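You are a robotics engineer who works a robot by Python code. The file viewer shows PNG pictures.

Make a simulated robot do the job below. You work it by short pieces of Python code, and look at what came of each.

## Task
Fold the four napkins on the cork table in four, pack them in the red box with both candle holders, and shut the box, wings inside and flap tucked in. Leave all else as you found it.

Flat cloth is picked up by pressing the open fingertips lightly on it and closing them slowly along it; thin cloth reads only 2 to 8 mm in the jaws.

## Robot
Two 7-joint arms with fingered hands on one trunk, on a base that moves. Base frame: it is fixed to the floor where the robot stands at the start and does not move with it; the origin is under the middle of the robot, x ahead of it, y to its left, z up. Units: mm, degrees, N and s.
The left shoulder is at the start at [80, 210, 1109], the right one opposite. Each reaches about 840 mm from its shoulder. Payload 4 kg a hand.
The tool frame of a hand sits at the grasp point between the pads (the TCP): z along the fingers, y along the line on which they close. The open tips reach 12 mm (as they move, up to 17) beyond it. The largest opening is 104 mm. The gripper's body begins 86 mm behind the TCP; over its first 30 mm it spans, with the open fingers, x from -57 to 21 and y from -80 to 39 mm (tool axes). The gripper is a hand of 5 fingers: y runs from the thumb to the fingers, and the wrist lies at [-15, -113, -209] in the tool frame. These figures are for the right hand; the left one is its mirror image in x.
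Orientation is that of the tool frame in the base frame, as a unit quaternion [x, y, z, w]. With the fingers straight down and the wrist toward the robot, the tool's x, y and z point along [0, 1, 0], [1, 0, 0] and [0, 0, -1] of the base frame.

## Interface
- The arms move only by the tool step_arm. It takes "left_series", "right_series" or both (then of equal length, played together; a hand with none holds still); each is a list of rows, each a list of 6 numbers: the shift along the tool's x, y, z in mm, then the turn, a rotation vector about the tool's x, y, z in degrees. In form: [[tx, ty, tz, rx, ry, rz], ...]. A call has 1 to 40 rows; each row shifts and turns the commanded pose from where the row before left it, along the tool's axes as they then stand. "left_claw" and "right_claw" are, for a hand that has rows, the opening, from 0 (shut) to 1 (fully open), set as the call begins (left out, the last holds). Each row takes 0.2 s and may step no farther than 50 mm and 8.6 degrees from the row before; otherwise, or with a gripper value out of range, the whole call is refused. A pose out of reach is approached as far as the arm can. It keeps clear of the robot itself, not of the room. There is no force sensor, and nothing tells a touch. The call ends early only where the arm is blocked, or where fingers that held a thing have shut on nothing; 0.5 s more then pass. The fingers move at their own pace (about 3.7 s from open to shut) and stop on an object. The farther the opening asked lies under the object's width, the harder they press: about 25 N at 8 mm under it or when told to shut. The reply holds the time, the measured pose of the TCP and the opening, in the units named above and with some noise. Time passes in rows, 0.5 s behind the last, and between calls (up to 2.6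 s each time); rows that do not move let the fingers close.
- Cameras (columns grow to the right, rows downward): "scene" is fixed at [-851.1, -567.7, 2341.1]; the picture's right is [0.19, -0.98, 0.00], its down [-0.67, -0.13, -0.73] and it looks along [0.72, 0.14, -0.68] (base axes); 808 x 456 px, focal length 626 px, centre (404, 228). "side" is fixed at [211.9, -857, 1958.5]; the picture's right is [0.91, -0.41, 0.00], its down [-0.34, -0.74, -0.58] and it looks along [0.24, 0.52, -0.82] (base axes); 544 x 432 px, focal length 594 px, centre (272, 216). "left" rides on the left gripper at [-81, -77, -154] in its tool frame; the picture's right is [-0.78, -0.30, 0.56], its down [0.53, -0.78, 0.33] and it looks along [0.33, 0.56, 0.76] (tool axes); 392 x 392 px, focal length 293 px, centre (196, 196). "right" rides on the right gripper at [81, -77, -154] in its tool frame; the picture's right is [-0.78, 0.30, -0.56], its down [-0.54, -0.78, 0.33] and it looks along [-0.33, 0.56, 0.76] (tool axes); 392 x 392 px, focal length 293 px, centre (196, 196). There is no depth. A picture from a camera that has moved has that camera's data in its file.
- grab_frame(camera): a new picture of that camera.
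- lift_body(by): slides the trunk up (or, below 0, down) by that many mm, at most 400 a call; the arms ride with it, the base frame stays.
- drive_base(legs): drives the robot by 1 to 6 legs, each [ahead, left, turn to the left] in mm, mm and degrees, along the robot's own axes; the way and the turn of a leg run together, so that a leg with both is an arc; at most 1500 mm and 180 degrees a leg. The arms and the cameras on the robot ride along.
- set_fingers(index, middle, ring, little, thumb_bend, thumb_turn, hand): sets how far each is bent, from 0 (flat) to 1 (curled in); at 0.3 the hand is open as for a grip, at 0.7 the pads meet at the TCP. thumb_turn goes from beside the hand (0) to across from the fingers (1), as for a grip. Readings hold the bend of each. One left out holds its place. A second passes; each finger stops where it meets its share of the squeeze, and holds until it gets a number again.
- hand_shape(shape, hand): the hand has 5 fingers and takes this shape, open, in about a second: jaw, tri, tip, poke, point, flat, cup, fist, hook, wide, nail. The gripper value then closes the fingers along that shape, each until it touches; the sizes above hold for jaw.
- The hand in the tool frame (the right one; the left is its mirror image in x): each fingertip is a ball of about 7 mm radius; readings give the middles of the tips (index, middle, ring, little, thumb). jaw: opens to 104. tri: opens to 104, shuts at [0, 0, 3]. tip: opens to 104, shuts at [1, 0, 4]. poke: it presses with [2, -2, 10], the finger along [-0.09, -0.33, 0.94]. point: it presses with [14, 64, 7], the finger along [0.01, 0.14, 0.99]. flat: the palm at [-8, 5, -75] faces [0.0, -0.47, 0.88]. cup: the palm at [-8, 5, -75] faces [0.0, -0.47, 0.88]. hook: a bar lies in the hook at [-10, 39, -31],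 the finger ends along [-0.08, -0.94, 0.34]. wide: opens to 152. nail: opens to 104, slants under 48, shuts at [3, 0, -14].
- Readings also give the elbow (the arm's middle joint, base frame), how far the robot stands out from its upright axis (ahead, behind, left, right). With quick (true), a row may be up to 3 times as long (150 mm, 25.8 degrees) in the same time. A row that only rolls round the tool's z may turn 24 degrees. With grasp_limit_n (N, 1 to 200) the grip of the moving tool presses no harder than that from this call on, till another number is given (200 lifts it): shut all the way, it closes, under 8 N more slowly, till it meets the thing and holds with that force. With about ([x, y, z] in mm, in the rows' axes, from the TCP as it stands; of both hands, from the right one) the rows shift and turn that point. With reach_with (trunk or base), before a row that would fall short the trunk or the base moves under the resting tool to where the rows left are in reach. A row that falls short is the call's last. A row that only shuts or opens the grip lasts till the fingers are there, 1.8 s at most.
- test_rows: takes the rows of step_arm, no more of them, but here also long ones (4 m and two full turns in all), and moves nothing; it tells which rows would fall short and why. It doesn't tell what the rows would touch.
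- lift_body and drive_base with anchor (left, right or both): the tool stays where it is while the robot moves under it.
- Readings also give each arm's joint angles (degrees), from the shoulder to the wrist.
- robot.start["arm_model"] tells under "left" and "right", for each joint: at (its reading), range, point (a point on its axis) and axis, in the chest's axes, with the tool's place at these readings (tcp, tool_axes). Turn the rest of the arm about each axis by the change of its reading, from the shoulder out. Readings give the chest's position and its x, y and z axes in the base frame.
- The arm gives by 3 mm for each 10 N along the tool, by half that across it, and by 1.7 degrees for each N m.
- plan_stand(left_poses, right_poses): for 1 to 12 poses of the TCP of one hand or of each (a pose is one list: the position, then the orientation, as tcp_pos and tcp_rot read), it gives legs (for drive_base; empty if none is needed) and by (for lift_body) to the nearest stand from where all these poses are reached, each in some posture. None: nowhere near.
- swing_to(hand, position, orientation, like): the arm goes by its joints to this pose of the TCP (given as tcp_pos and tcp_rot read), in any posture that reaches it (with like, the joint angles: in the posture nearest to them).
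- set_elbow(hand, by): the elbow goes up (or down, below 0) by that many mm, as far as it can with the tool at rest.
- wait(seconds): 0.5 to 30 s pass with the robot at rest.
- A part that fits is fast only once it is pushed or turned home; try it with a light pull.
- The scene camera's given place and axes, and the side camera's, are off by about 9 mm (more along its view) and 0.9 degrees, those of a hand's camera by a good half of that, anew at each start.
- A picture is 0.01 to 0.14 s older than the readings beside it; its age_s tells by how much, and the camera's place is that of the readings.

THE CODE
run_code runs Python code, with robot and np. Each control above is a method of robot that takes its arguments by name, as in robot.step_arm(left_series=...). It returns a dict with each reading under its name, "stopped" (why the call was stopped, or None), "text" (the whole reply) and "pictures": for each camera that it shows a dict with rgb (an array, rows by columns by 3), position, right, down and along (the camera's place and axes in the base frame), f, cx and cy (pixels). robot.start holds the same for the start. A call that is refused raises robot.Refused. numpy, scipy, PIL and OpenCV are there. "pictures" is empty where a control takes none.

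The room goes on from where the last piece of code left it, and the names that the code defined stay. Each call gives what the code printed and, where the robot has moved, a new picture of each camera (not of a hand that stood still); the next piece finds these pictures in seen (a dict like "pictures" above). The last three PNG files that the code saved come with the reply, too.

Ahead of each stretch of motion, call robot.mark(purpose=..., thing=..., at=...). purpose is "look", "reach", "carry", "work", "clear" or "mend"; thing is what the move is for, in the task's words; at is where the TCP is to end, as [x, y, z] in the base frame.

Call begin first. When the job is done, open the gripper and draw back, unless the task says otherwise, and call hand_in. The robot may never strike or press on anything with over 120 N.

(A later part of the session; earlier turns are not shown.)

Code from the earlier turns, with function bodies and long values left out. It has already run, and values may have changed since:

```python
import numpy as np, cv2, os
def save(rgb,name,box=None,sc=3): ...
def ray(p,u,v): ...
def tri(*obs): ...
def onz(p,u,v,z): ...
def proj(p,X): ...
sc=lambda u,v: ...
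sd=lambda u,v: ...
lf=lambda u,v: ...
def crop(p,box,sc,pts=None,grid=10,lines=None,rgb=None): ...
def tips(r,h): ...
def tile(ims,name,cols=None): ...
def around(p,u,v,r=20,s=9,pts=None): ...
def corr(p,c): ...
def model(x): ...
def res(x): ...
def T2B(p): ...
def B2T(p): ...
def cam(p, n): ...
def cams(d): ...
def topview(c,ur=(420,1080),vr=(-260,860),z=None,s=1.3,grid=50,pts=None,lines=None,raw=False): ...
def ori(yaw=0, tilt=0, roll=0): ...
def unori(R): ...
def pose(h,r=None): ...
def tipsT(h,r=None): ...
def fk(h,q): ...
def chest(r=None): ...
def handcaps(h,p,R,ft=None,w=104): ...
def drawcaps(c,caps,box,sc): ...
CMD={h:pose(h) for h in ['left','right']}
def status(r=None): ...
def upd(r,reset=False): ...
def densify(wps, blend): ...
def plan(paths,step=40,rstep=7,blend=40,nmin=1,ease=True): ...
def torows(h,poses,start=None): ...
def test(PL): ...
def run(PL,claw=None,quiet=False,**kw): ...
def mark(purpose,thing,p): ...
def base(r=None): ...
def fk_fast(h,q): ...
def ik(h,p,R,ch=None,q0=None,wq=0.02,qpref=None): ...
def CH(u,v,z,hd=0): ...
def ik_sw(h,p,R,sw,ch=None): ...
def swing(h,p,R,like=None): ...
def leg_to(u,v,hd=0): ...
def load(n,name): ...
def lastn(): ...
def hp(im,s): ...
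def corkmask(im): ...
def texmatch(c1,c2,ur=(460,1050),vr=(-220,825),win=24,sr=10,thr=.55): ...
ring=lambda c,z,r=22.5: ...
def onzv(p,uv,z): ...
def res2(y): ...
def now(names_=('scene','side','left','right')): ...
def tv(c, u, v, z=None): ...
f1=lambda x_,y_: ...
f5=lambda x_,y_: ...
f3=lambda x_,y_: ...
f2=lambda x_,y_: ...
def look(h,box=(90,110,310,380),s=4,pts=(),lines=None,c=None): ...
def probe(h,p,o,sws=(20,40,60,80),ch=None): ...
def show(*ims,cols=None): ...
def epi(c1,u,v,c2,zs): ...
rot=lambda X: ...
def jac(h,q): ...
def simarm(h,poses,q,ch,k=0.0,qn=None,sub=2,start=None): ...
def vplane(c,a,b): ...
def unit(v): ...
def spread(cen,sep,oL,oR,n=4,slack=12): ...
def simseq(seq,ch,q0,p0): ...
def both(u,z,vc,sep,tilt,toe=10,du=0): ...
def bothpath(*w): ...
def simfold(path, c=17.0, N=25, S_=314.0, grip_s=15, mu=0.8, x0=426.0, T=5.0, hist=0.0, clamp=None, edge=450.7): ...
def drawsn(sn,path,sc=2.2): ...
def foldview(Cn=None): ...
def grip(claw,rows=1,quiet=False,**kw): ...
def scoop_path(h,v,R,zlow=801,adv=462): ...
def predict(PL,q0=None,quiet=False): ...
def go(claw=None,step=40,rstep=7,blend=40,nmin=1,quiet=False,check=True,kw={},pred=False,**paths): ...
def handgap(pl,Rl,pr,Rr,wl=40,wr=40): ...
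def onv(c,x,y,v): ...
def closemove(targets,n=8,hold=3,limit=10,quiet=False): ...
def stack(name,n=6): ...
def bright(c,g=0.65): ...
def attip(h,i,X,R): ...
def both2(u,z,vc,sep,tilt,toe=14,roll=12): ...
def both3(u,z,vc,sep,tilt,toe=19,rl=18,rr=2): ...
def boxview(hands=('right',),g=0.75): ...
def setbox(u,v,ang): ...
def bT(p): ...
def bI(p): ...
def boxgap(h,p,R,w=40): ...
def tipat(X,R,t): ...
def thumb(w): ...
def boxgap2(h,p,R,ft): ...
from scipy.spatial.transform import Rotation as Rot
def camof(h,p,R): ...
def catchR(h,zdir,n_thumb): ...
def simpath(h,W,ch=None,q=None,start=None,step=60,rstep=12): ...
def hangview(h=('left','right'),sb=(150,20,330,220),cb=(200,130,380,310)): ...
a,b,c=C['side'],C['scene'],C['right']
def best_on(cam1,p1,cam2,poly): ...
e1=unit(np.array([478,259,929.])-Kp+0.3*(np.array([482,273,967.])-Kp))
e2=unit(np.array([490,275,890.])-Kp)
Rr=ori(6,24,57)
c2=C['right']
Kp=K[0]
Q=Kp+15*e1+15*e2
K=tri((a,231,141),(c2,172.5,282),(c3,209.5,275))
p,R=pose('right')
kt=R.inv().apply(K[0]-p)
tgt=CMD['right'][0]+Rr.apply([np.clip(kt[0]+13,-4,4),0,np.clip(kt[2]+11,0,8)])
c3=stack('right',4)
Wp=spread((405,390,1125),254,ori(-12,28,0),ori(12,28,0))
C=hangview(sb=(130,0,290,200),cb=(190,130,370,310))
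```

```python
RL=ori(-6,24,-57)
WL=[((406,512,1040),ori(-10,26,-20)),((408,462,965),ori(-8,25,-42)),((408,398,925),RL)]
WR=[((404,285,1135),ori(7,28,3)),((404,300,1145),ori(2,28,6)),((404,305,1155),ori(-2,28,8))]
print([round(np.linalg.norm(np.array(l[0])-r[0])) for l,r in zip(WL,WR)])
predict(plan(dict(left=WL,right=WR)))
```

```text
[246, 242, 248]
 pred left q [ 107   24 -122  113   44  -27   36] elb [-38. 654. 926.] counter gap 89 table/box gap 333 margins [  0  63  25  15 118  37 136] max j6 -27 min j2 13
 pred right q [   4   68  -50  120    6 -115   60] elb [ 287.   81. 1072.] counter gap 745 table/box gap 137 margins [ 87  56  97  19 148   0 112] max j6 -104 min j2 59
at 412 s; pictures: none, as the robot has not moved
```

```python
def trial(WL,WR,ch=None,dz=0):
    out=[]
    for h,W in (('left',WL),('right',WR)):
        Qs,E,mg,err=simpath(h,W,ch,start=(CMD[h][0]+[0,0,dz],CMD[h][1]));out.append('%s q%s elb%s m%.0f(j%d) maxv%.0f'%(h[0],Qs[-1].round(0).astype(int),E[-1].round(0).astype(int),mg.min(),mg.argmin()+1,E[:,1].max()))
    print(' | '.join(out))
for u,vR,zR,oR in [(405,240,1130,(0,30,8)),(405,200,1130,(0,30,8)),(405,200,1130,(-10,35,15)),(405,200,1130,(-5,40,35)),(405,160,1130,(-10,35,15)),(405,240,1130,(0,40,35))]:
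    for oL in [(-6,24,-57),(-15,20,-50)]:
        WL=[((u,vR+207,zR-110),ori(-10,26,-20)),((u,vR+160,zR-180),ori(-8,25,-42)),((u,vR+93,zR-230),ori(*oL))]
        WR=[((u,(263+vR)/2,zR),ori(*(np.array([12,28,0])+oR)/2)),((u,vR,zR),ori(*oR))]
        print(u,vR,zR,oR,oL,end=' ');trial(WL,WR)
```

```text
405 240 1130 (0, 30, 8) (-6, 24, -57) l q[ 107   17 -133  108   19  -22   53] elb[-27 626 913] m0(j1) maxv755 | r q[  20   56  -50  131    7 -108   51] elb[ 238   19 1020] m7(j6) maxv19
405 240 1130 (0, 30, 8) (-15, 20, -50) l q[  84   19 -105  107   44  -35   28] elb[  8 638 914] m12(j1) maxv755 | r q[  20   56  -50  131    7 -108   51] elb[ 238   19 1020] m7(j6) maxv19
405 200 1130 (0, 30, 8) (-6, 24, -57) l q[  99   12 -131  106    1  -23   68] elb[-11 610 907] m8(j1) maxv755 | r q[  28   53  -47  133   13 -105   46] elb[ 213   -7 1007] m10(j6) maxv3
405 200 1130 (0, 30, 8) (-15, 20, -50) l q[  69   21 -101  105   29  -31   46] elb[ 37 645 918] m14(j4) maxv755 | r q[  28   53  -47  133   13 -105   46] elb[ 213   -7 1007] m10(j6) maxv3
405 200 1130 (-10, 35, 15) (-6, 24, -57) l q[  99   12 -131  106    1  -23   68] elb[-11 610 907] m8(j1) maxv755 | r q[  25   50  -55  135   -6 -107   57] elb[210   8 995] m8(j6) maxv10
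405 200 1130 (-10, 35, 15) (-15, 20, -50) l q[  69   21 -101  105   29  -31   46] elb[ 37 645 918] m14(j4) maxv755 | r q[  25   50  -55  135   -6 -107   57] elb[210   8 995] m8(j6) maxv10
405 200 1130 (-5, 40, 35) (-6, 24, -57) l q[  99   12 -131  106    1  -23   68] elb[-11 610 907] m8(j1) maxv755 | r q[ 33  28 -52 140  -7 -83  60] elb[116  31 928] m7(j4) maxv31
405 200 1130 (-5, 40, 35) (-15, 20, -50) l q[  69   21 -101  105   29  -31   46] elb[ 37 645 918] m14(j4) maxv755 | r q[ 33  28 -52 140  -7 -83  60] elb[116  31 928] m7(j4) maxv31
405 160 1130 (-10, 35, 15) (-6, 24, -57) l q[  80    9 -119  103  -13  -26   82] elb[  8 593 902] m14(j4) maxv758 | r q[  34   46  -50  138    0 -101   51] elb[178 -12 979] m9(j4) maxv2
405 160 1130 (-10, 35, 15) (-15, 20, -50) l q[ 53  23 -96 103  14 -31  65] elb[ 72 644 922] m14(j4) maxv758 | r q[  34   46  -50  138    0 -101   51] elb[178 -12 979] m9(j4) maxv2
405 240 1130 (0, 40, 35) (-6, 24, -57) l q[ 107   17 -133  108   19  -22   53] elb[-27 626 913] m0(j1) maxv755 | r q[ 28  30 -53 138  -8 -82  63] elb[133  36 933] m9(j4) maxv36
405 240 1130 (0, 40, 35) (-15, 20, -50) l q[  84   19 -105  107   44  -35   28] elb[  8 638 914] m12(j1) maxv755 | r q[ 28  30 -53 138  -8 -82  63] elb[133  36 933] m9(j4) maxv36
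at 412 s; pictures: none, as the robot has not moved
```

```python
u,vR,zR,oR,oL=402,205,1130,(-8,35,15),(-15,20,-50)
WL=[((u,vR+222,zR-110),ori(-12,24,-20)),((u,vR+168,zR-180),ori(-14,22,-38)),((u,vR+93,zR-230),ori(*oL))]
WR=[((u,225,zR),ori(3,31,6)),((u,vR+4,zR),ori(-4,33,11)),((u,vR,zR),ori(*oR))]
print([round(np.linalg.norm(np.array(l[0])-r[0])) for l,r in zip(WL,WR)])
mark('mend','grey napkin',WL[-1][0])
go(left=WL,right=WR,step=36,pred=True)
RL=ori(*oL)
go(left=[(CMD['left'][0]+RL.apply([0,0,-6]),RL),(CMD['left'][0]+RL.apply([0,0,-55]),RL)],claw={'left':0.36},step=[2,18],blend=2)
C=hangview(sb=(130,60,290,260),cb=(210,160,390,340))
```

```text
[230, 244, 248]
 pred left q [  77   15 -103  106   34  -35   35] elb [ 16. 619. 908.] counter gap 96 table/box gap 314 margins [ 28  62  44  15 119  35 129] max j6 -35 min j2 15
 pred right q [  25   49  -54  136   -5 -106   56] elb [207.   8. 993.] counter gap 805 table/box gap 155 margins [ 82  66  93  11 148   9 116] max j6 -103 min j2 49
t=414.4 stopped=None base [-65. 322.] hd 0.1 chest z 1197
  left [402.8 296.5 900.6] [-15.2  20.1 -50.1] w 0.0 err [ 0.8 -1.5  0.6] elb [ 16. 621. 909.] q [  76   16 -103  106   34  -34   35]
  right [ 401.6  204.7 1128.9] [-8.2 34.9 14.9] w 0.0 err [-0.4 -0.3 -1.1] elb [211.  11. 992.] q [  24   49  -54  136   -6 -107   56]
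t=417.3 stopped=None base [-65. 322.] hd 0.1 chest z 1197
  left [394.7 340.  933.6] [-15.2  20.  -49.9] w 38.2 err [ 0.7 -1.1  0.4] elb [ 14. 662. 925.] q [  82   24 -104  113   42  -38   37]
  right [ 401.5  204.9 1129.1] [-8.2 34.9 14.9] w 0.0 err [-0.5 -0.1 -0.9] elb [211.  11. 992.] q [  24   49  -54  136   -6 -107   56]
at 418 s; pictures: scene, right, left, side, v143.png
```

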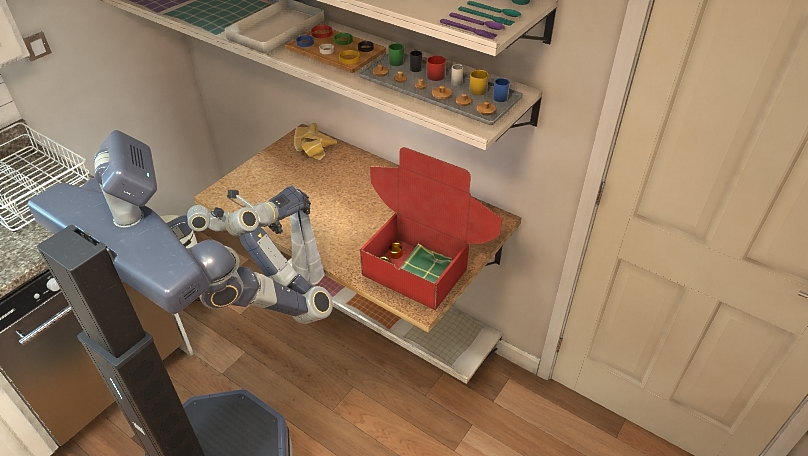

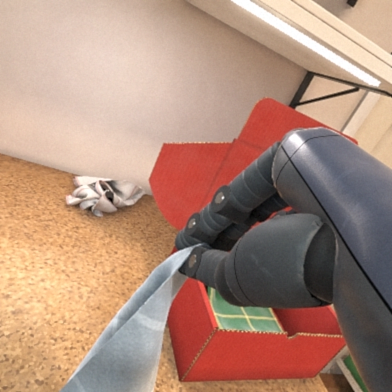

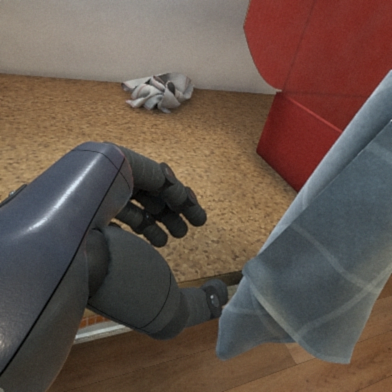

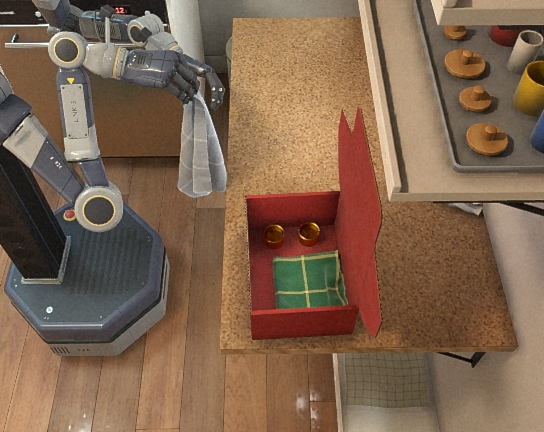

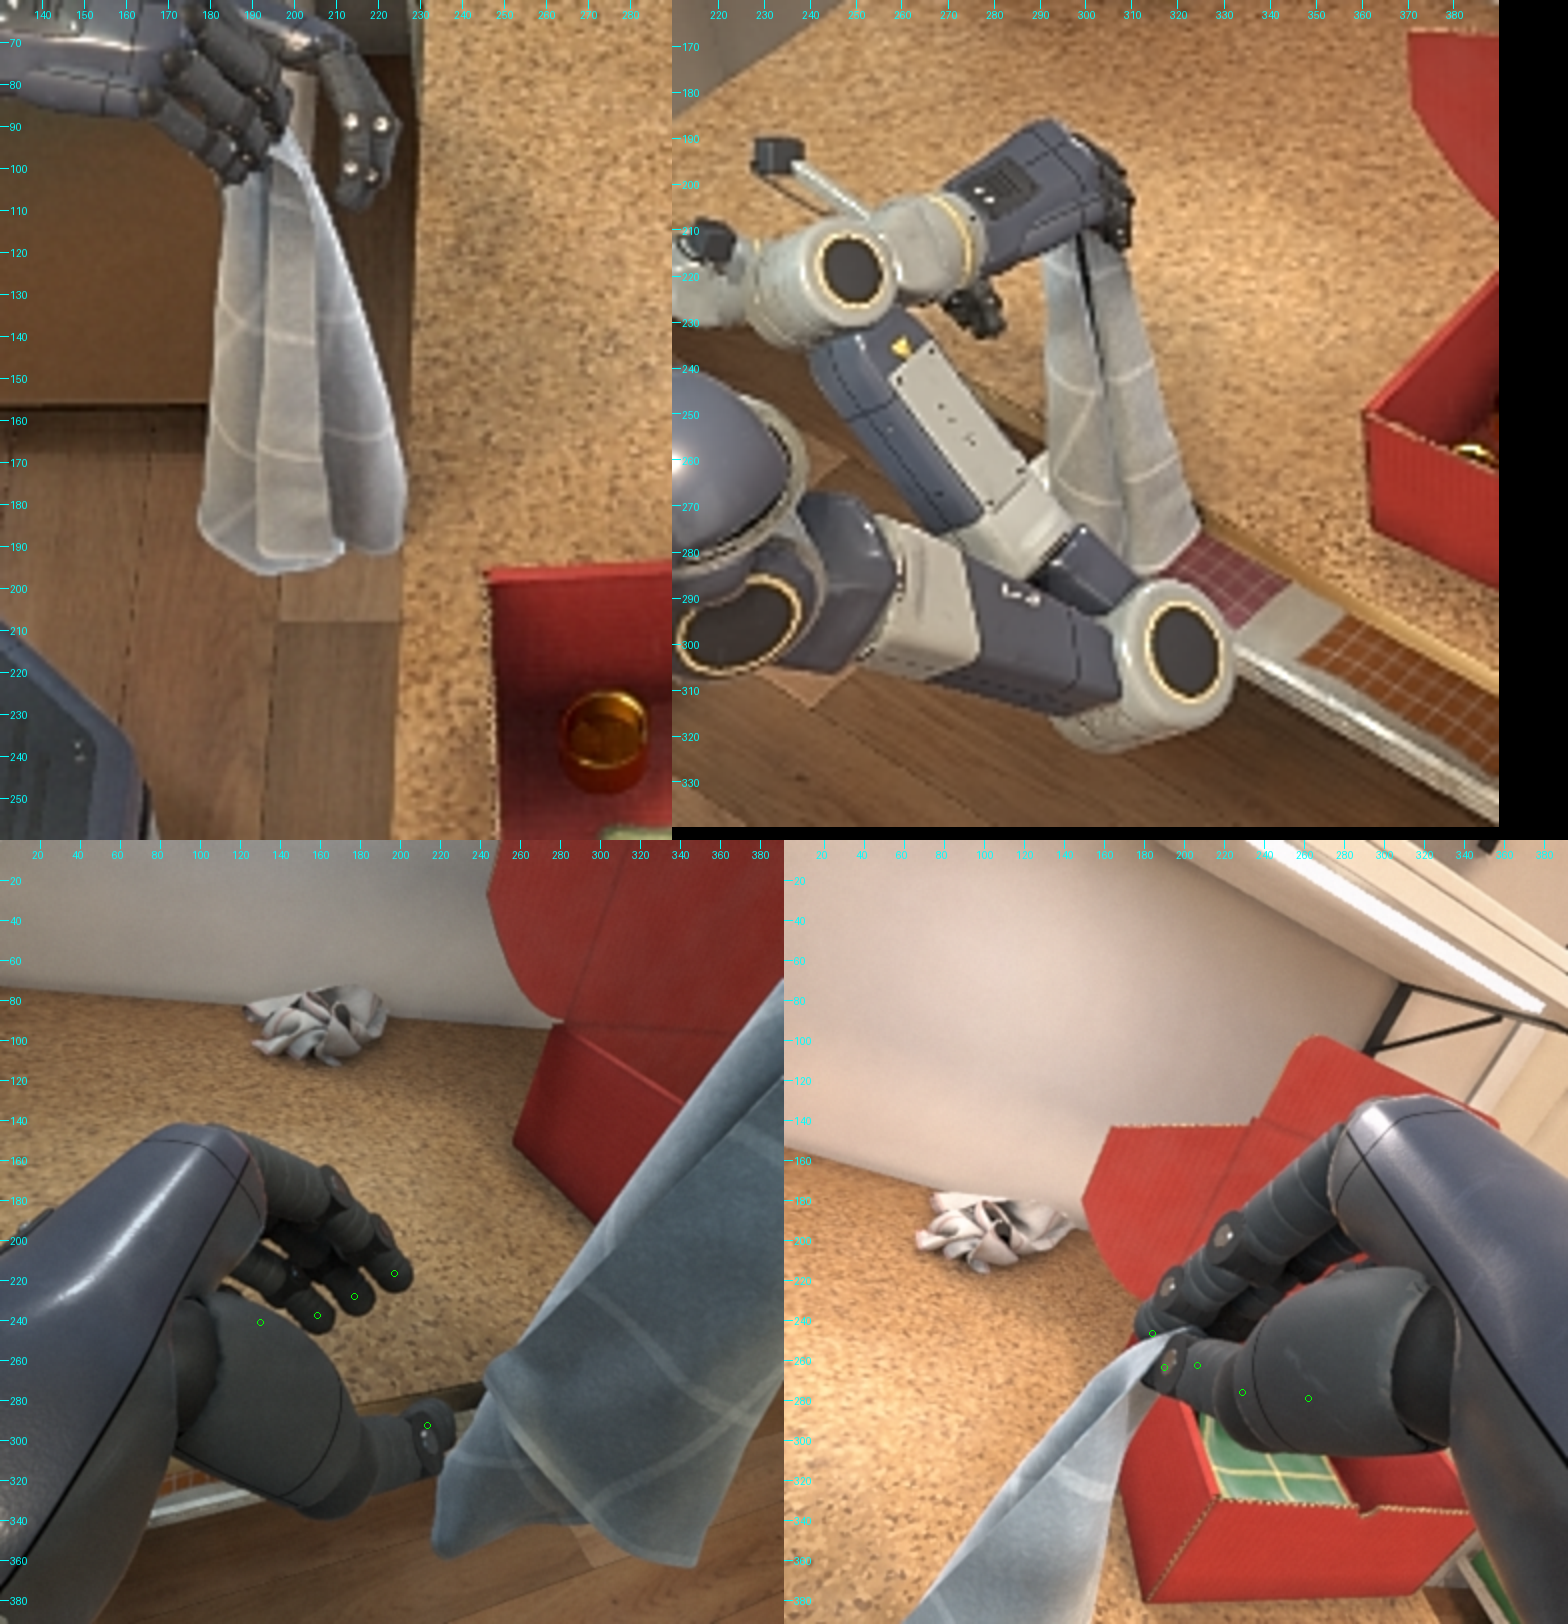

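```python
C={k:stack(k,8) for k in ('side','scene','left')}
show(crop(C['side'],(170,120,235,205),9),crop(C['scene'],(280,225,330,295),11),crop(bright(C['left'],.7),(205,190,335,370),5))
```

```text
at 419 s; pictures: v144.png
```

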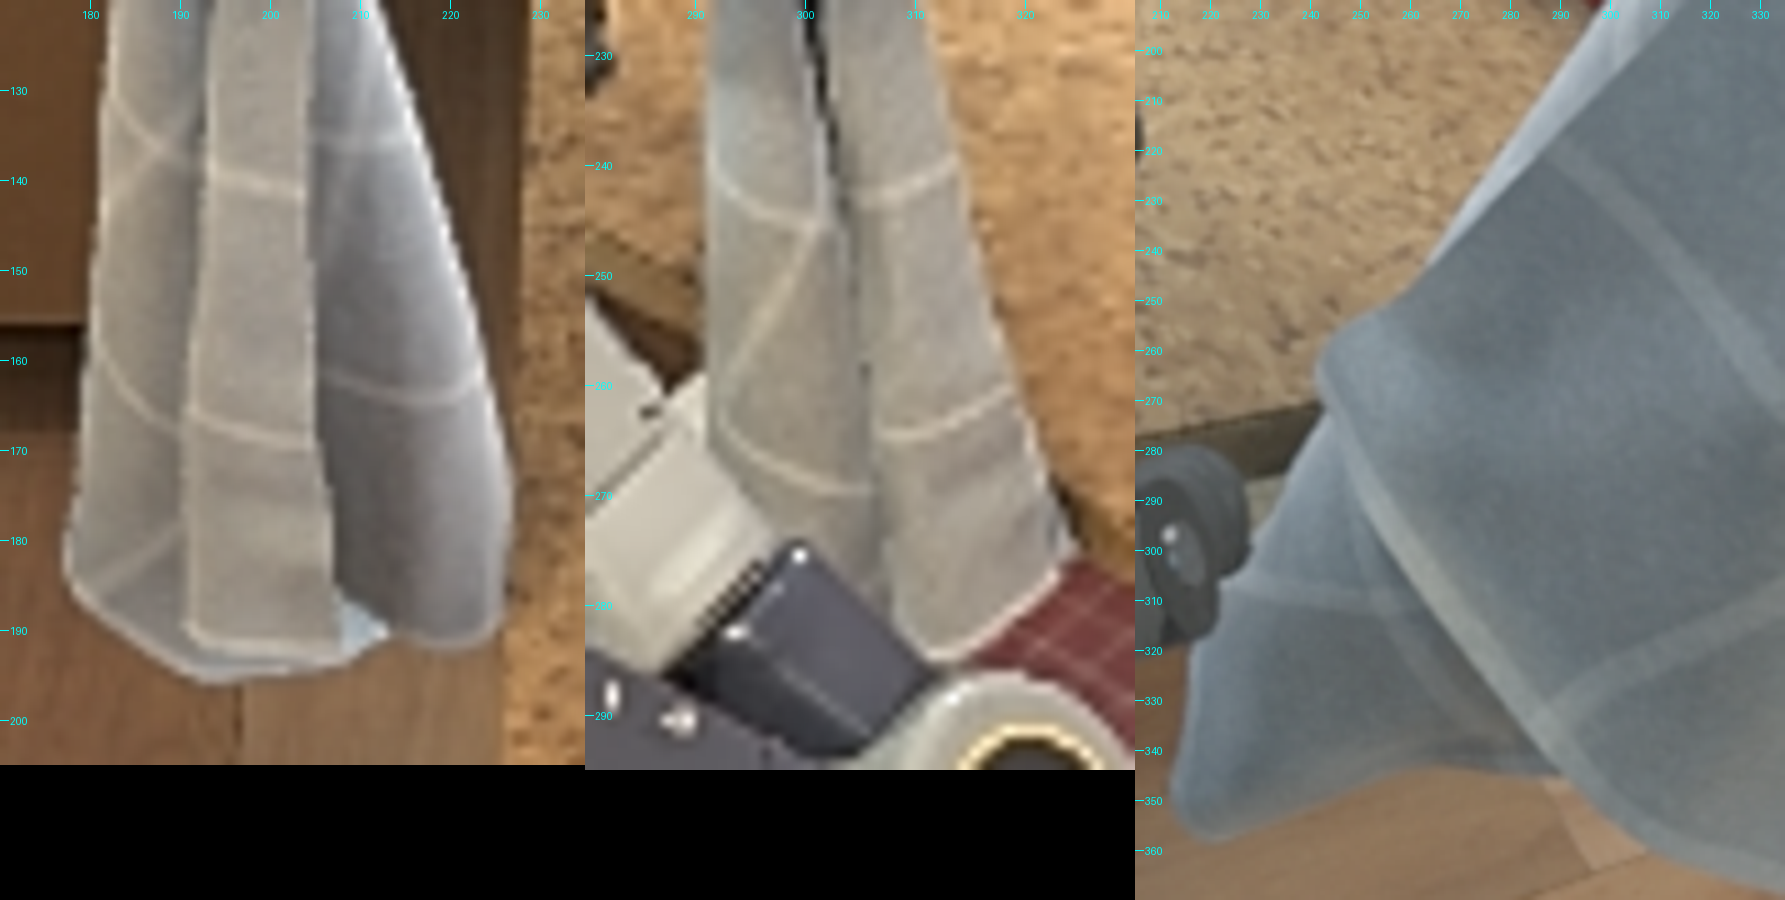

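```python
def onsphere(c,x,y,P,r):
    o,d=ray(c,x,y);w=o-P;B=w@d;D=B*B-(w@w-r*r)
    if D<0: return ('none',(o-d*B).round(0),round(float(np.sqrt(w@w-B*B))))
    return [(o+d*(-B+s*np.sqrt(D))).round(0) for s in (-1,1)]
PR=pose('right')[0]+pose('right')[1].apply([0,0,4]);cL=C['left'];print(cL['position'])
for p,r in [((286,220),207),((243,262),275),((246,278),285),((289,334),296),((370,128),131)]: print(p,r,onsphere(cL,*p,PR,r))
show(crop(bright(cL,.7),(200,60,392,392),3.5,grid=20))
```

```text
[ 285.02  410.25 1073.53]
(286, 220) 207 [array([ 317.,  372., 1038.]), array([422., 247., 924.])]
(243, 262) 275 [array([ 258.,  438., 1113.]), array([433., 261., 858.])]
(246, 278) 285 [array([ 252.,  447., 1128.]), array([422., 260., 847.])]
(289, 334) 296 [array([ 260.,  463., 1148.]), array([366., 241., 834.])]
(370, 128) 131 [array([ 366.,  292., 1036.]), array([ 439.,  186., 1001.])]
at 419 s; pictures: v145.png
```

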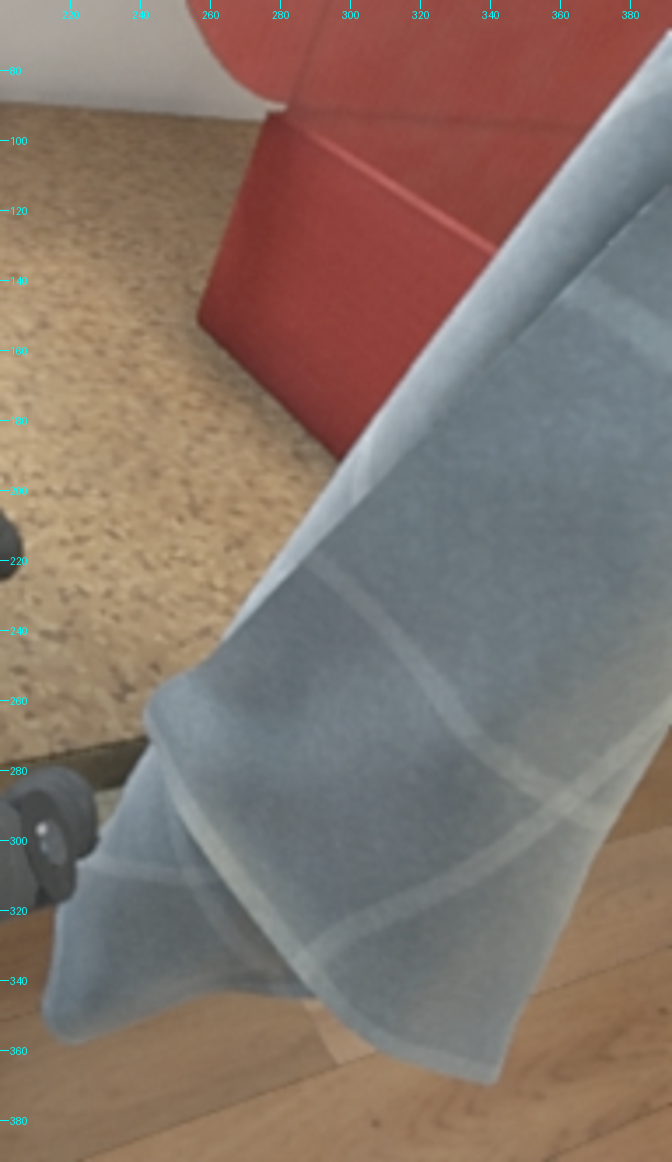

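```python
for pR,oR in [((405,290,1150),(42,26,0)),((405,330,1150),(42,26,0)),((405,330,1170),(45,20,0)),((405,290,1150),(42,15,0))]:
    D=Rot.from_euler('z',oR[0]+18,degrees=True);Kn=np.array(pR)+D.apply(np.array([430,261,855])-PR)
    for oL in [(-15,20,-50),(-15,12,-55)]:
        R_=ori(*oL);print(pR,oR,Kn.round(0),end=' ');trial([(Kn-R_.apply([0,0,60]),R_),(Kn+R_.apply([-12,0,10]),R_)],[(pR,ori(*oR))]*2)
```

```text
(405, 290, 1150) (42, 26, 0) [370. 340. 879.] l q[  98   23 -126  110   38  -28   33] elb[-19 658 924] m9(j1) maxv700 | r q[ 28  61 -40 118  54 -86  16] elb[ 235  -17 1040] m12(j4) maxv2
(405, 290, 1150) (42, 26, 0) [370. 340. 879.] l q[  80   33 -112  106   58  -27   31] elb[ 26 705 948] m23(j1) maxv736 | r q[ 28  61 -40 118  54 -86  16] elb[ 235  -17 1040] m12(j4) maxv2
(405, 330, 1150) (42, 26, 0) [370. 380. 879.] l q[  97   32 -123  110   51  -24   29] elb[-21 699 947] m10(j1) maxv737 | r q[ 21  63 -42 117  48 -86  21] elb[ 254    9 1048] m12(j4) maxv9
(405, 330, 1150) (42, 26, 0) [370. 380. 879.] l q[  83   42 -115  106   74  -23   22] elb[ 22 742 978] m19(j1) maxv755 | r q[ 21  63 -42 117  48 -86  21] elb[ 254    9 1048] m12(j4) maxv9
(405, 330, 1170) (45, 20, 0) [367. 379. 899.] l q[  97   31 -121  114   48  -28   32] elb[-22 694 944] m9(j1) maxv729 | r q[ 16  70 -36 110  54 -93  18] elb[ 277   26 1078] m12(j6) maxv26
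(405, 330, 1170) (45, 20, 0) [367. 379. 899.] l q[  84   40 -112  109   69  -28   27] elb[ 17 735 971] m19(j1) maxv751 | r q[ 16  70 -36 110  54 -93  18] elb[ 277   26 1078] m12(j6) maxv26
(405, 290, 1150) (42, 15, 0) [370. 340. 879.] l q[  98   23 -126  110   38  -28   33] elb[-19 658 924] m9(j1) maxv700 | r q[ 21  68 -36 110  56 -98  17] elb[ 266    8 1071] m12(j6) maxv8
(405, 290, 1150) (42, 15, 0) [370. 340. 879.] l q[  80   33 -112  106   58  -27   31] elb[ 26 705 948] m23(j1) maxv736 | r q[ 21  68 -36 110  56 -98  17] elb[ 266    8 1071] m12(j6) maxv8
at 419 s; pictures: none, as the robot has not moved
```

```python
RL=ori(-15,14,-55)
mark('reach','grey napkin',(385,335,905))
go(left=[((385,420,955),RL)],right=[((415,290,1170),ori(42,22,0))],step=25,rstep=6,pred=True)
C={k:stack(k,8) for k in ('side','scene','left')}
show(crop(C['side'],(160,60,245,190),6.5),crop(C['scene'],(250,190,330,295),8),crop(bright(C['left'],.7),(190,120,392,392),3.2))
```

```text
pred left q [ 87  42 -98 111  80 -40  21] elb [  7. 738. 974.] counter gap 88 table/box gap 376 margins [ 20  82  43  34  84  75 136] max j6 -37 min j2 25
 pred right q [ 23  67 -35 112  56 -92  16] elb [ 260.   -1. 1067.] counter gap 804 table/box gap 156 margins [ 81  57  95  11 108  10 118] max j6 -92 min j2 49
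t=421.6 stopped=None base [-65. 322.] hd 0.1 chest z 1197
  left [385.1 419.5 955.5] [-15.4  14.5 -54.9] w 38.2 err [ 0.1 -0.5  0.5] elb [  4. 738. 978.] q [ 88  42 -99 112  81 -39  20]
  right [ 414.1  290.5 1169.5] [41.9 22.3 -0.2] w 0.0 err [-0.9  0.5 -0.5] elb [ 260.   -3. 1067.] q [ 23  67 -35 113  55 -92  17]
at 422 s; pictures: scene, right, left, side, v146.png
```

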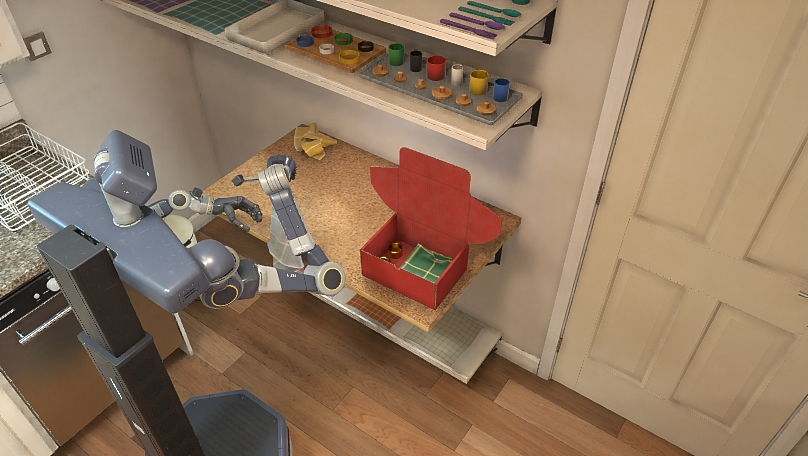

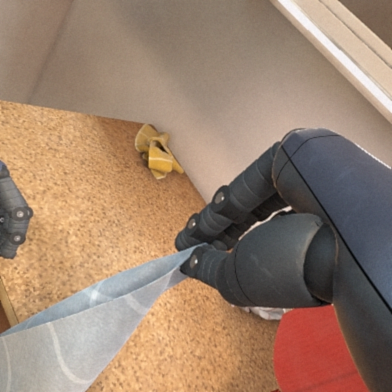

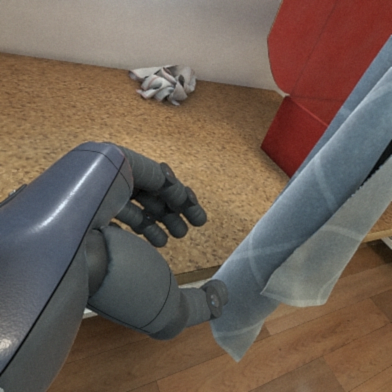

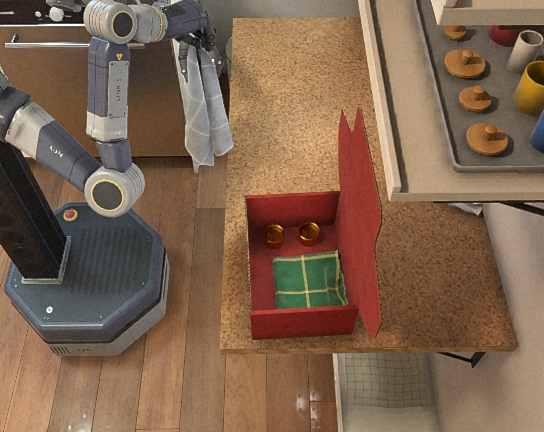

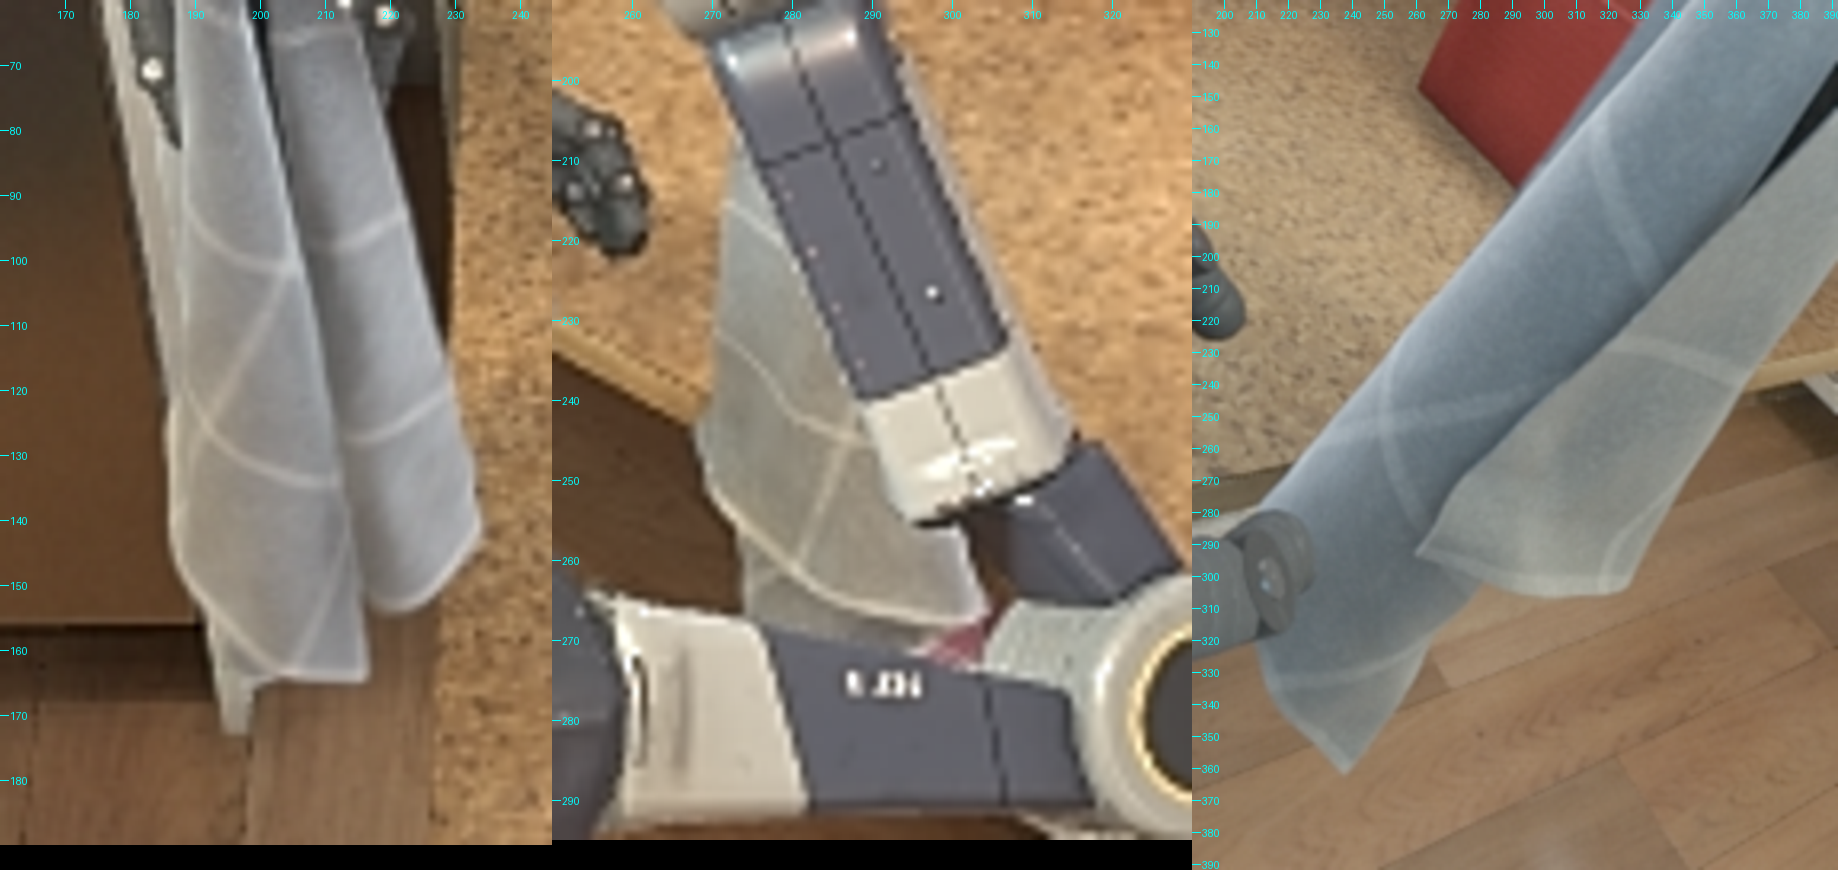

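```python
a,b,c=C['side'],C['scene'],C['left'];PR=pose('right')[0]+pose('right')[1].apply([0,0,4])
sil=[(271.5,212),(270,233),(268,243),(269.5,250),(273,255),(281,263),(292,267)]
for p,r in [((260,292),292),((317,229),207),((300,304),290),((326,304),290)]: print(p,best_on(c,p,b,sil),onsphere(c,*p,PR,r)[1])
print(tri((b,280.5,262.5),(a,187.5,146)))
```

```text
(260, 292) ((array([372. , 346.8, 898.9]), [0.1, 0.1]), array([268.8, 246.6])) [380. 330. 879.]
(317, 229) ((array([376. , 329.7, 972.1]), [0.4, 0.4]), array([270.1, 231.6])) [381. 317. 963.]
(300, 304) ((array([356.8, 301.4, 883.9]), [0.0, 0.0]), array([276.3, 258.3])) [357. 299. 882.]
(326, 304) ((array([349.2, 273.7, 884.7]), [0.3, 0.3]), array([281., 263.])) [349. 273. 884.]
(array([357., 281., 869.]), [6.3, 6.3])
at 422 s; pictures: none, as the robot has not moved
```

```python
Kp=np.array([375,341,892.]);e1=unit(np.array([378,323,967.])-Kp);e2=unit(np.array([357,300,883.])-Kp);Q=Kp+14*e1+14*e2
RL=ori(-26,12,-58);print(RL.inv().apply(e1).round(2),RL.inv().apply(e2).round(2))
go(left=[(Q-RL.apply([0,0,55]),RL)],step=25,pred=True)
c2=stack('left',6);show(look('left',(170,160,370,360),4.5,c=bright(c2,.7),pts=[Kp,Q]))
```

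```text
[-0.93  0.21 -0.32] [-0.35 -0.16  0.92]
 pred left q [ 74  41 -94 101  93 -43   8] elb [ 53. 730. 970.] counter gap 86 table/box gap 353 margins [ 22  82  49  37  71  72 153] max j6 -40 min j2 41
t=425.2 stopped=None base [-65. 322.] hd 0.1 chest z 1197
  left [380.  370.2 931.5] [-26.8  12.7 -58. ] w 38.2 err [ 0.3 -1.   0.1] elb [ 49. 727. 970.] q [ 74  41 -94 101  94 -44   6]
  right [ 414.1  289.7 1169.7] [41.8 22.2 -0.1] w 0.0 err [-0.9 -0.3 -0.3] elb [ 260.   -3. 1067.] q [ 23  68 -35 113  56 -92  17]
at 425 s; pictures: scene, left, side, v147.png
```

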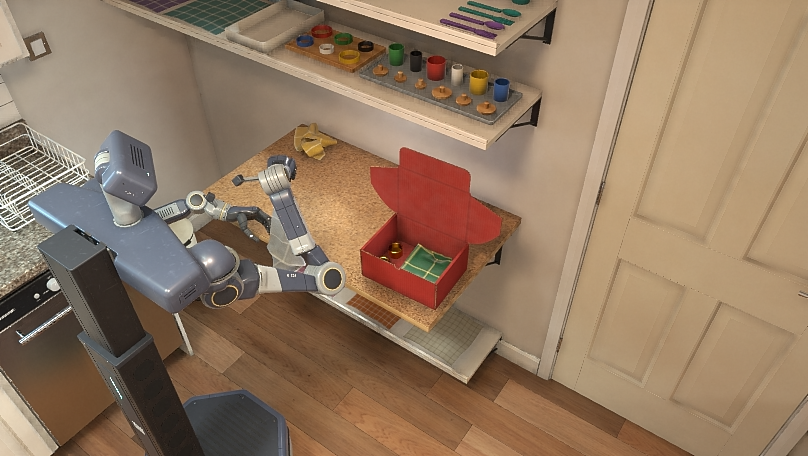

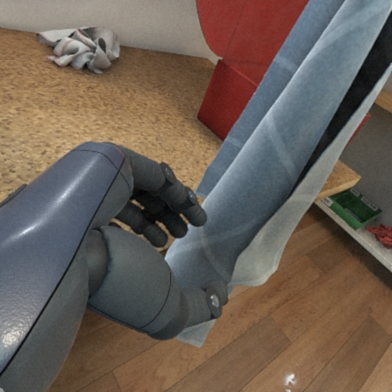

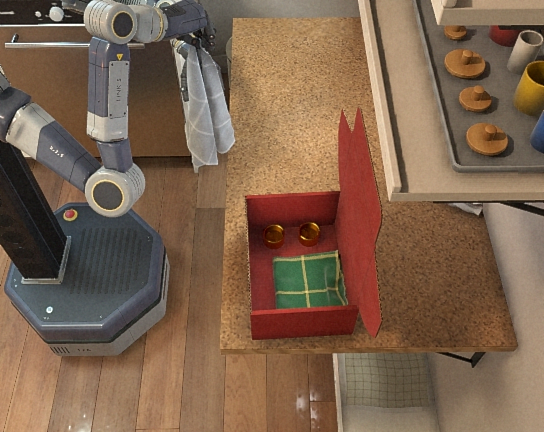

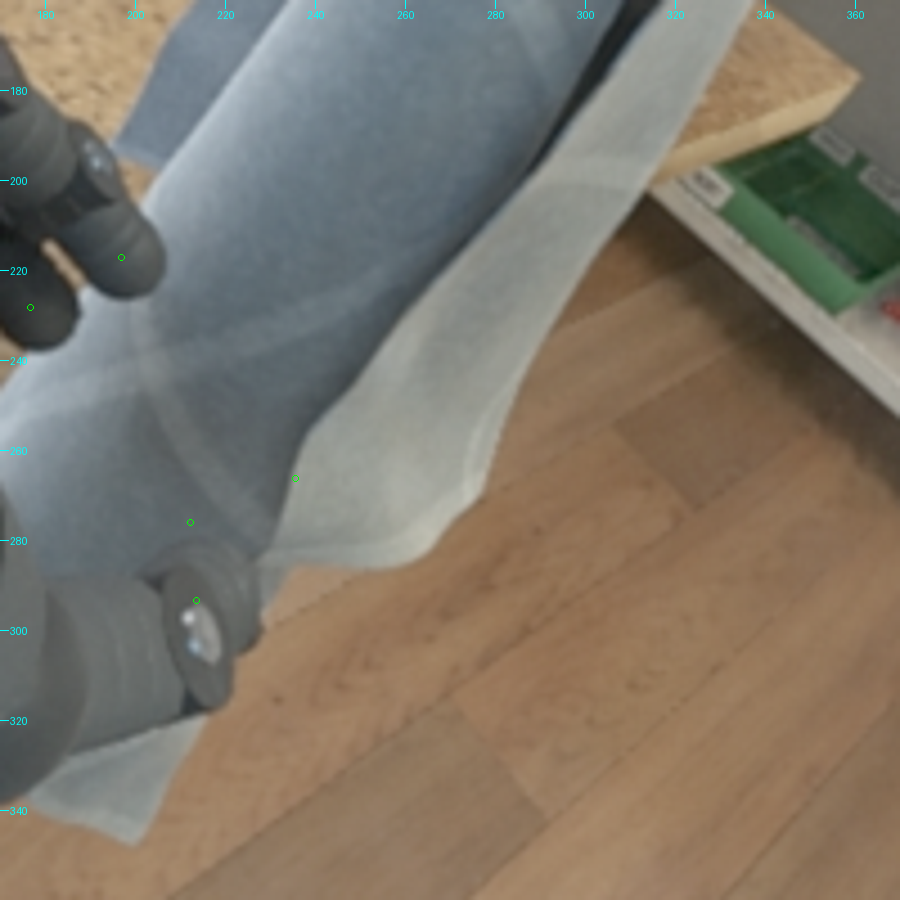

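```python
c3=stack('left',6);b=stack('scene',8);a=stack('side',8)
show(look('left',(190,180,330,320),5.5,c=bright(c3,.7),pts=[Kp]),crop(b,(250,215,300,275),13,pts=[Kp]+list(tipsT('left'))),crop(a,(170,100,220,170),10,pts=[Kp]))
print(tri((c,260,292),(c3,228,284)),onsphere(c3,228,284,PR,292))
```

```text
(array([337.8, 415.2, 987.3]), [2.5, 2.5]) [array([ 292.,  556., 1162.]), array([367., 323., 879.])]
at 425 s; pictures: v148.png
```

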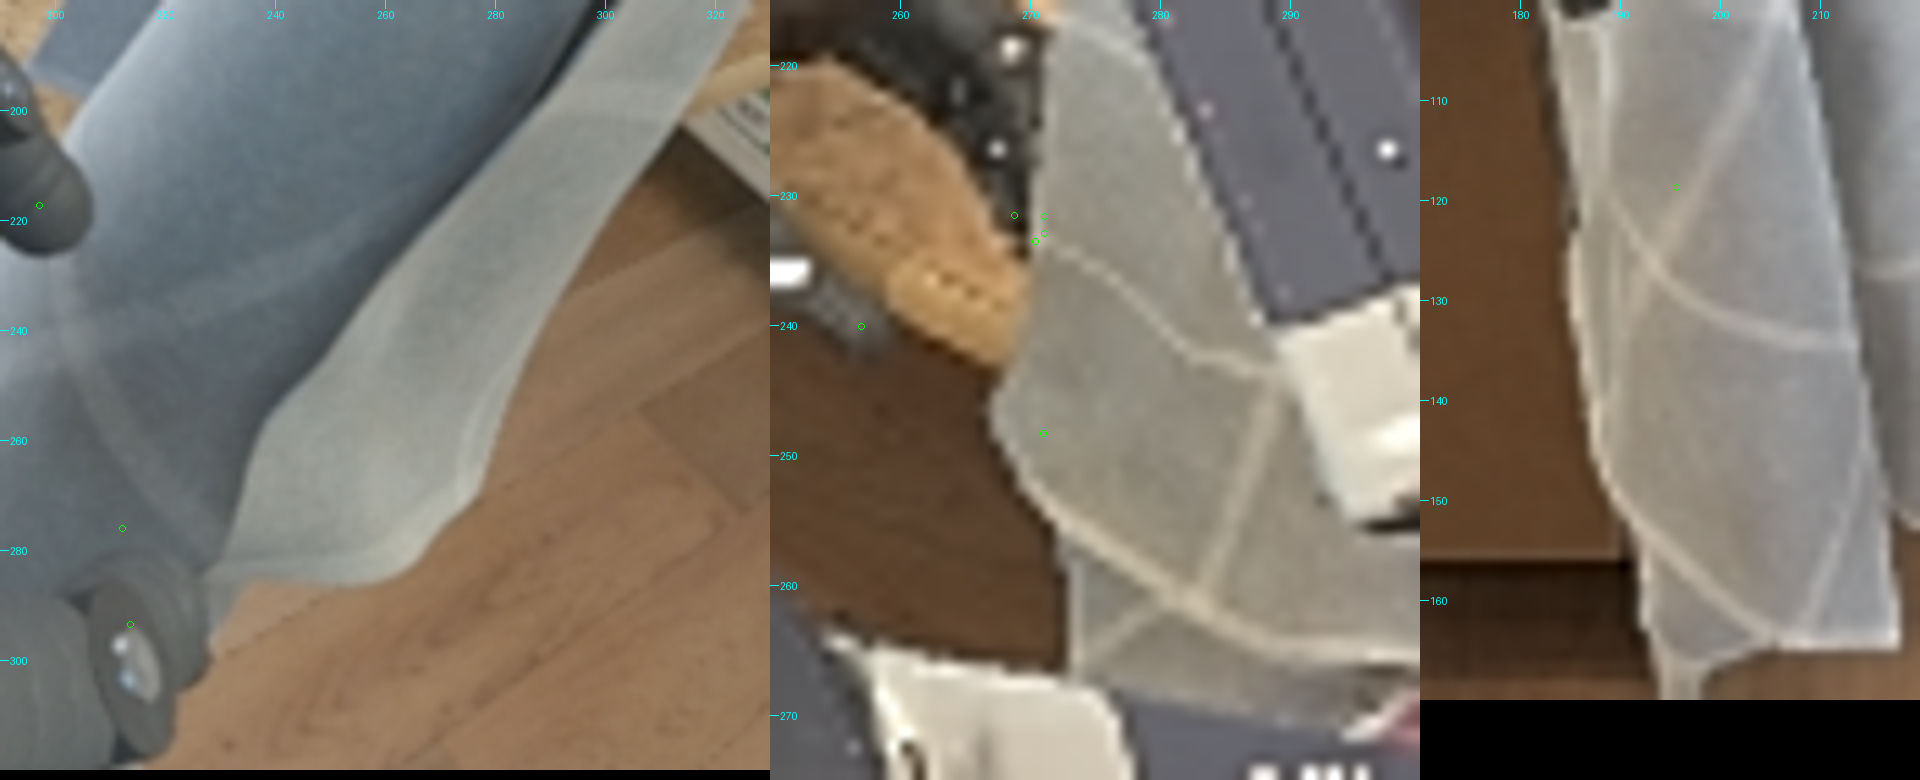

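```python
sil=[(270.8,226),(270,238),(267,246),(269.5,252),(273,256),(282,261)]
for p in [(227.5,284),(238,256),(260,285),(290,197)]: print(p,best_on(c3,p,b,sil))
K=tri((c3,227.5,284),(b,267,246.5));print(K,proj(a,K[0]))
p,R=pose('left');print(R.inv().apply(K[0]-p))
```

```text
(227.5, 284) ((array([372.1, 308.9, 862.1]), [0.0, 0.0]), array([278.9, 259.3]))
(238, 256) ((array([368.4, 339. , 926.4]), [0.1, 0.1]), array([268.4, 242.1]))
(260, 285) ((array([350.9, 309.4, 894.8]), [0.6, 0.6]), array([272.9, 255.9]))
(290, 197) ((array([369.7, 320.9, 977.7]), [0.1, 0.1]), array([270.4, 232.6]))
(array([361.9, 344.9, 906.9]), [1.8, 1.8]) [189.72 113.36]
[  4.58 -13.26  37.11]
at 425 s; pictures: none, as the robot has not moved
```

```python
Kp=K[0]
mid=Kp-RL.apply([12,0,18]);tgt=Kp-RL.apply([12,-2,-10])
go(left=[(mid,RL),(tgt,RL)],step=14,blend=8)
c4=stack('left',4);show(look('left',(130,170,310,350),5,c=bright(c4,.7),pts=[Kp]))
```

```text
t=426.8 stopped=None base [-65. 322.] hd 0.1 chest z 1197
  left [359.5 329.3 912.5] [-26.7  12.8 -58.1] w 38.2 err [ 0.3 -1.   0.4] elb [ 45. 716. 960.] q [  75   37 -102  104   86  -37   11]
  right [ 414.   289.6 1169.6] [41.8 22.4 -0.2] w 0.0 err [-1.  -0.4 -0.4] elb [ 260.   -3. 1067.] q [ 23  67 -35 113  56 -92  17]
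at 427 s; pictures: scene, left, side, v149.png
```

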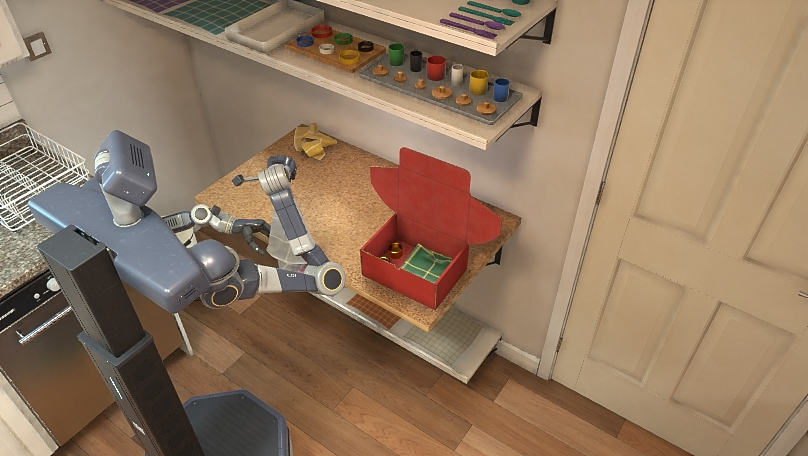

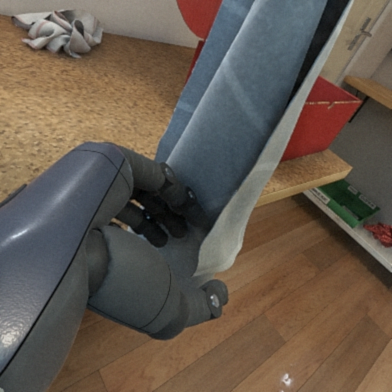

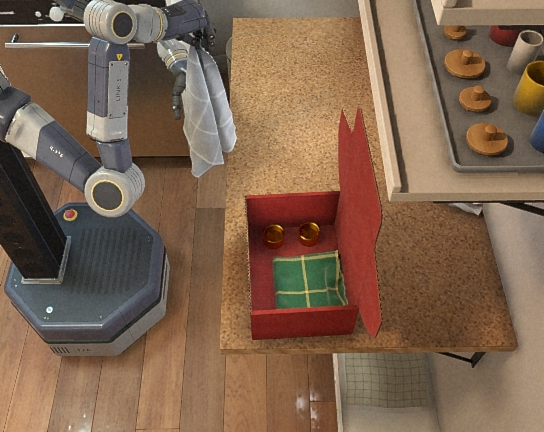

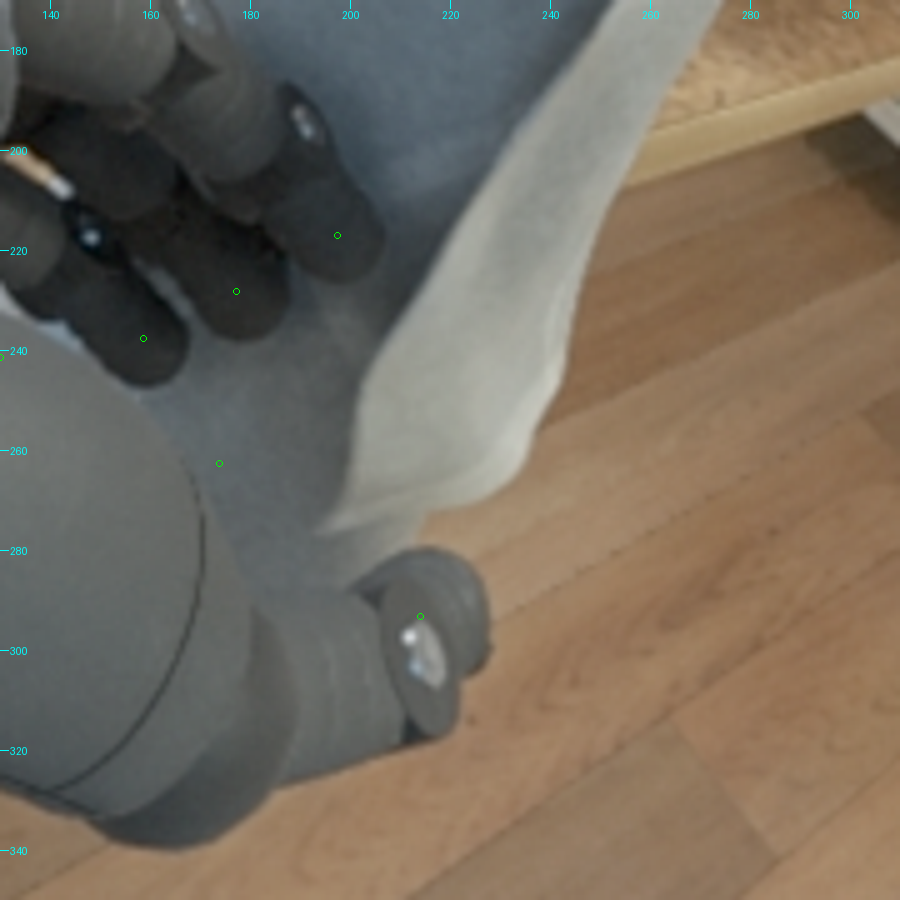

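```python
c4=stack('left',4);b=stack('scene',8);a=stack('side',8)
show(crop(b,(250,215,300,275),14,pts=[Kp]+list(tipsT('left'))),crop(a,(165,90,225,180),9,pts=[Kp]+list(tipsT('left'))))
p,R=pose('left')
for r in (262,270,278): X_=onsphere(c4,194,276,PR,r)[1];print(r,X_,R.inv().apply(X_-p).round(0),proj(b,X_).round(1))
```

```text
262 [344. 348. 920.] [ -1. -19. -17.] [261.3 246.8]
270 [348. 340. 909.] [  5. -14.  -5.] [264.5 249.5]
278 [352. 332. 898.] [ 12. -10.   7.] [267.7 252.2]
at 428 s; pictures: v150.png
```

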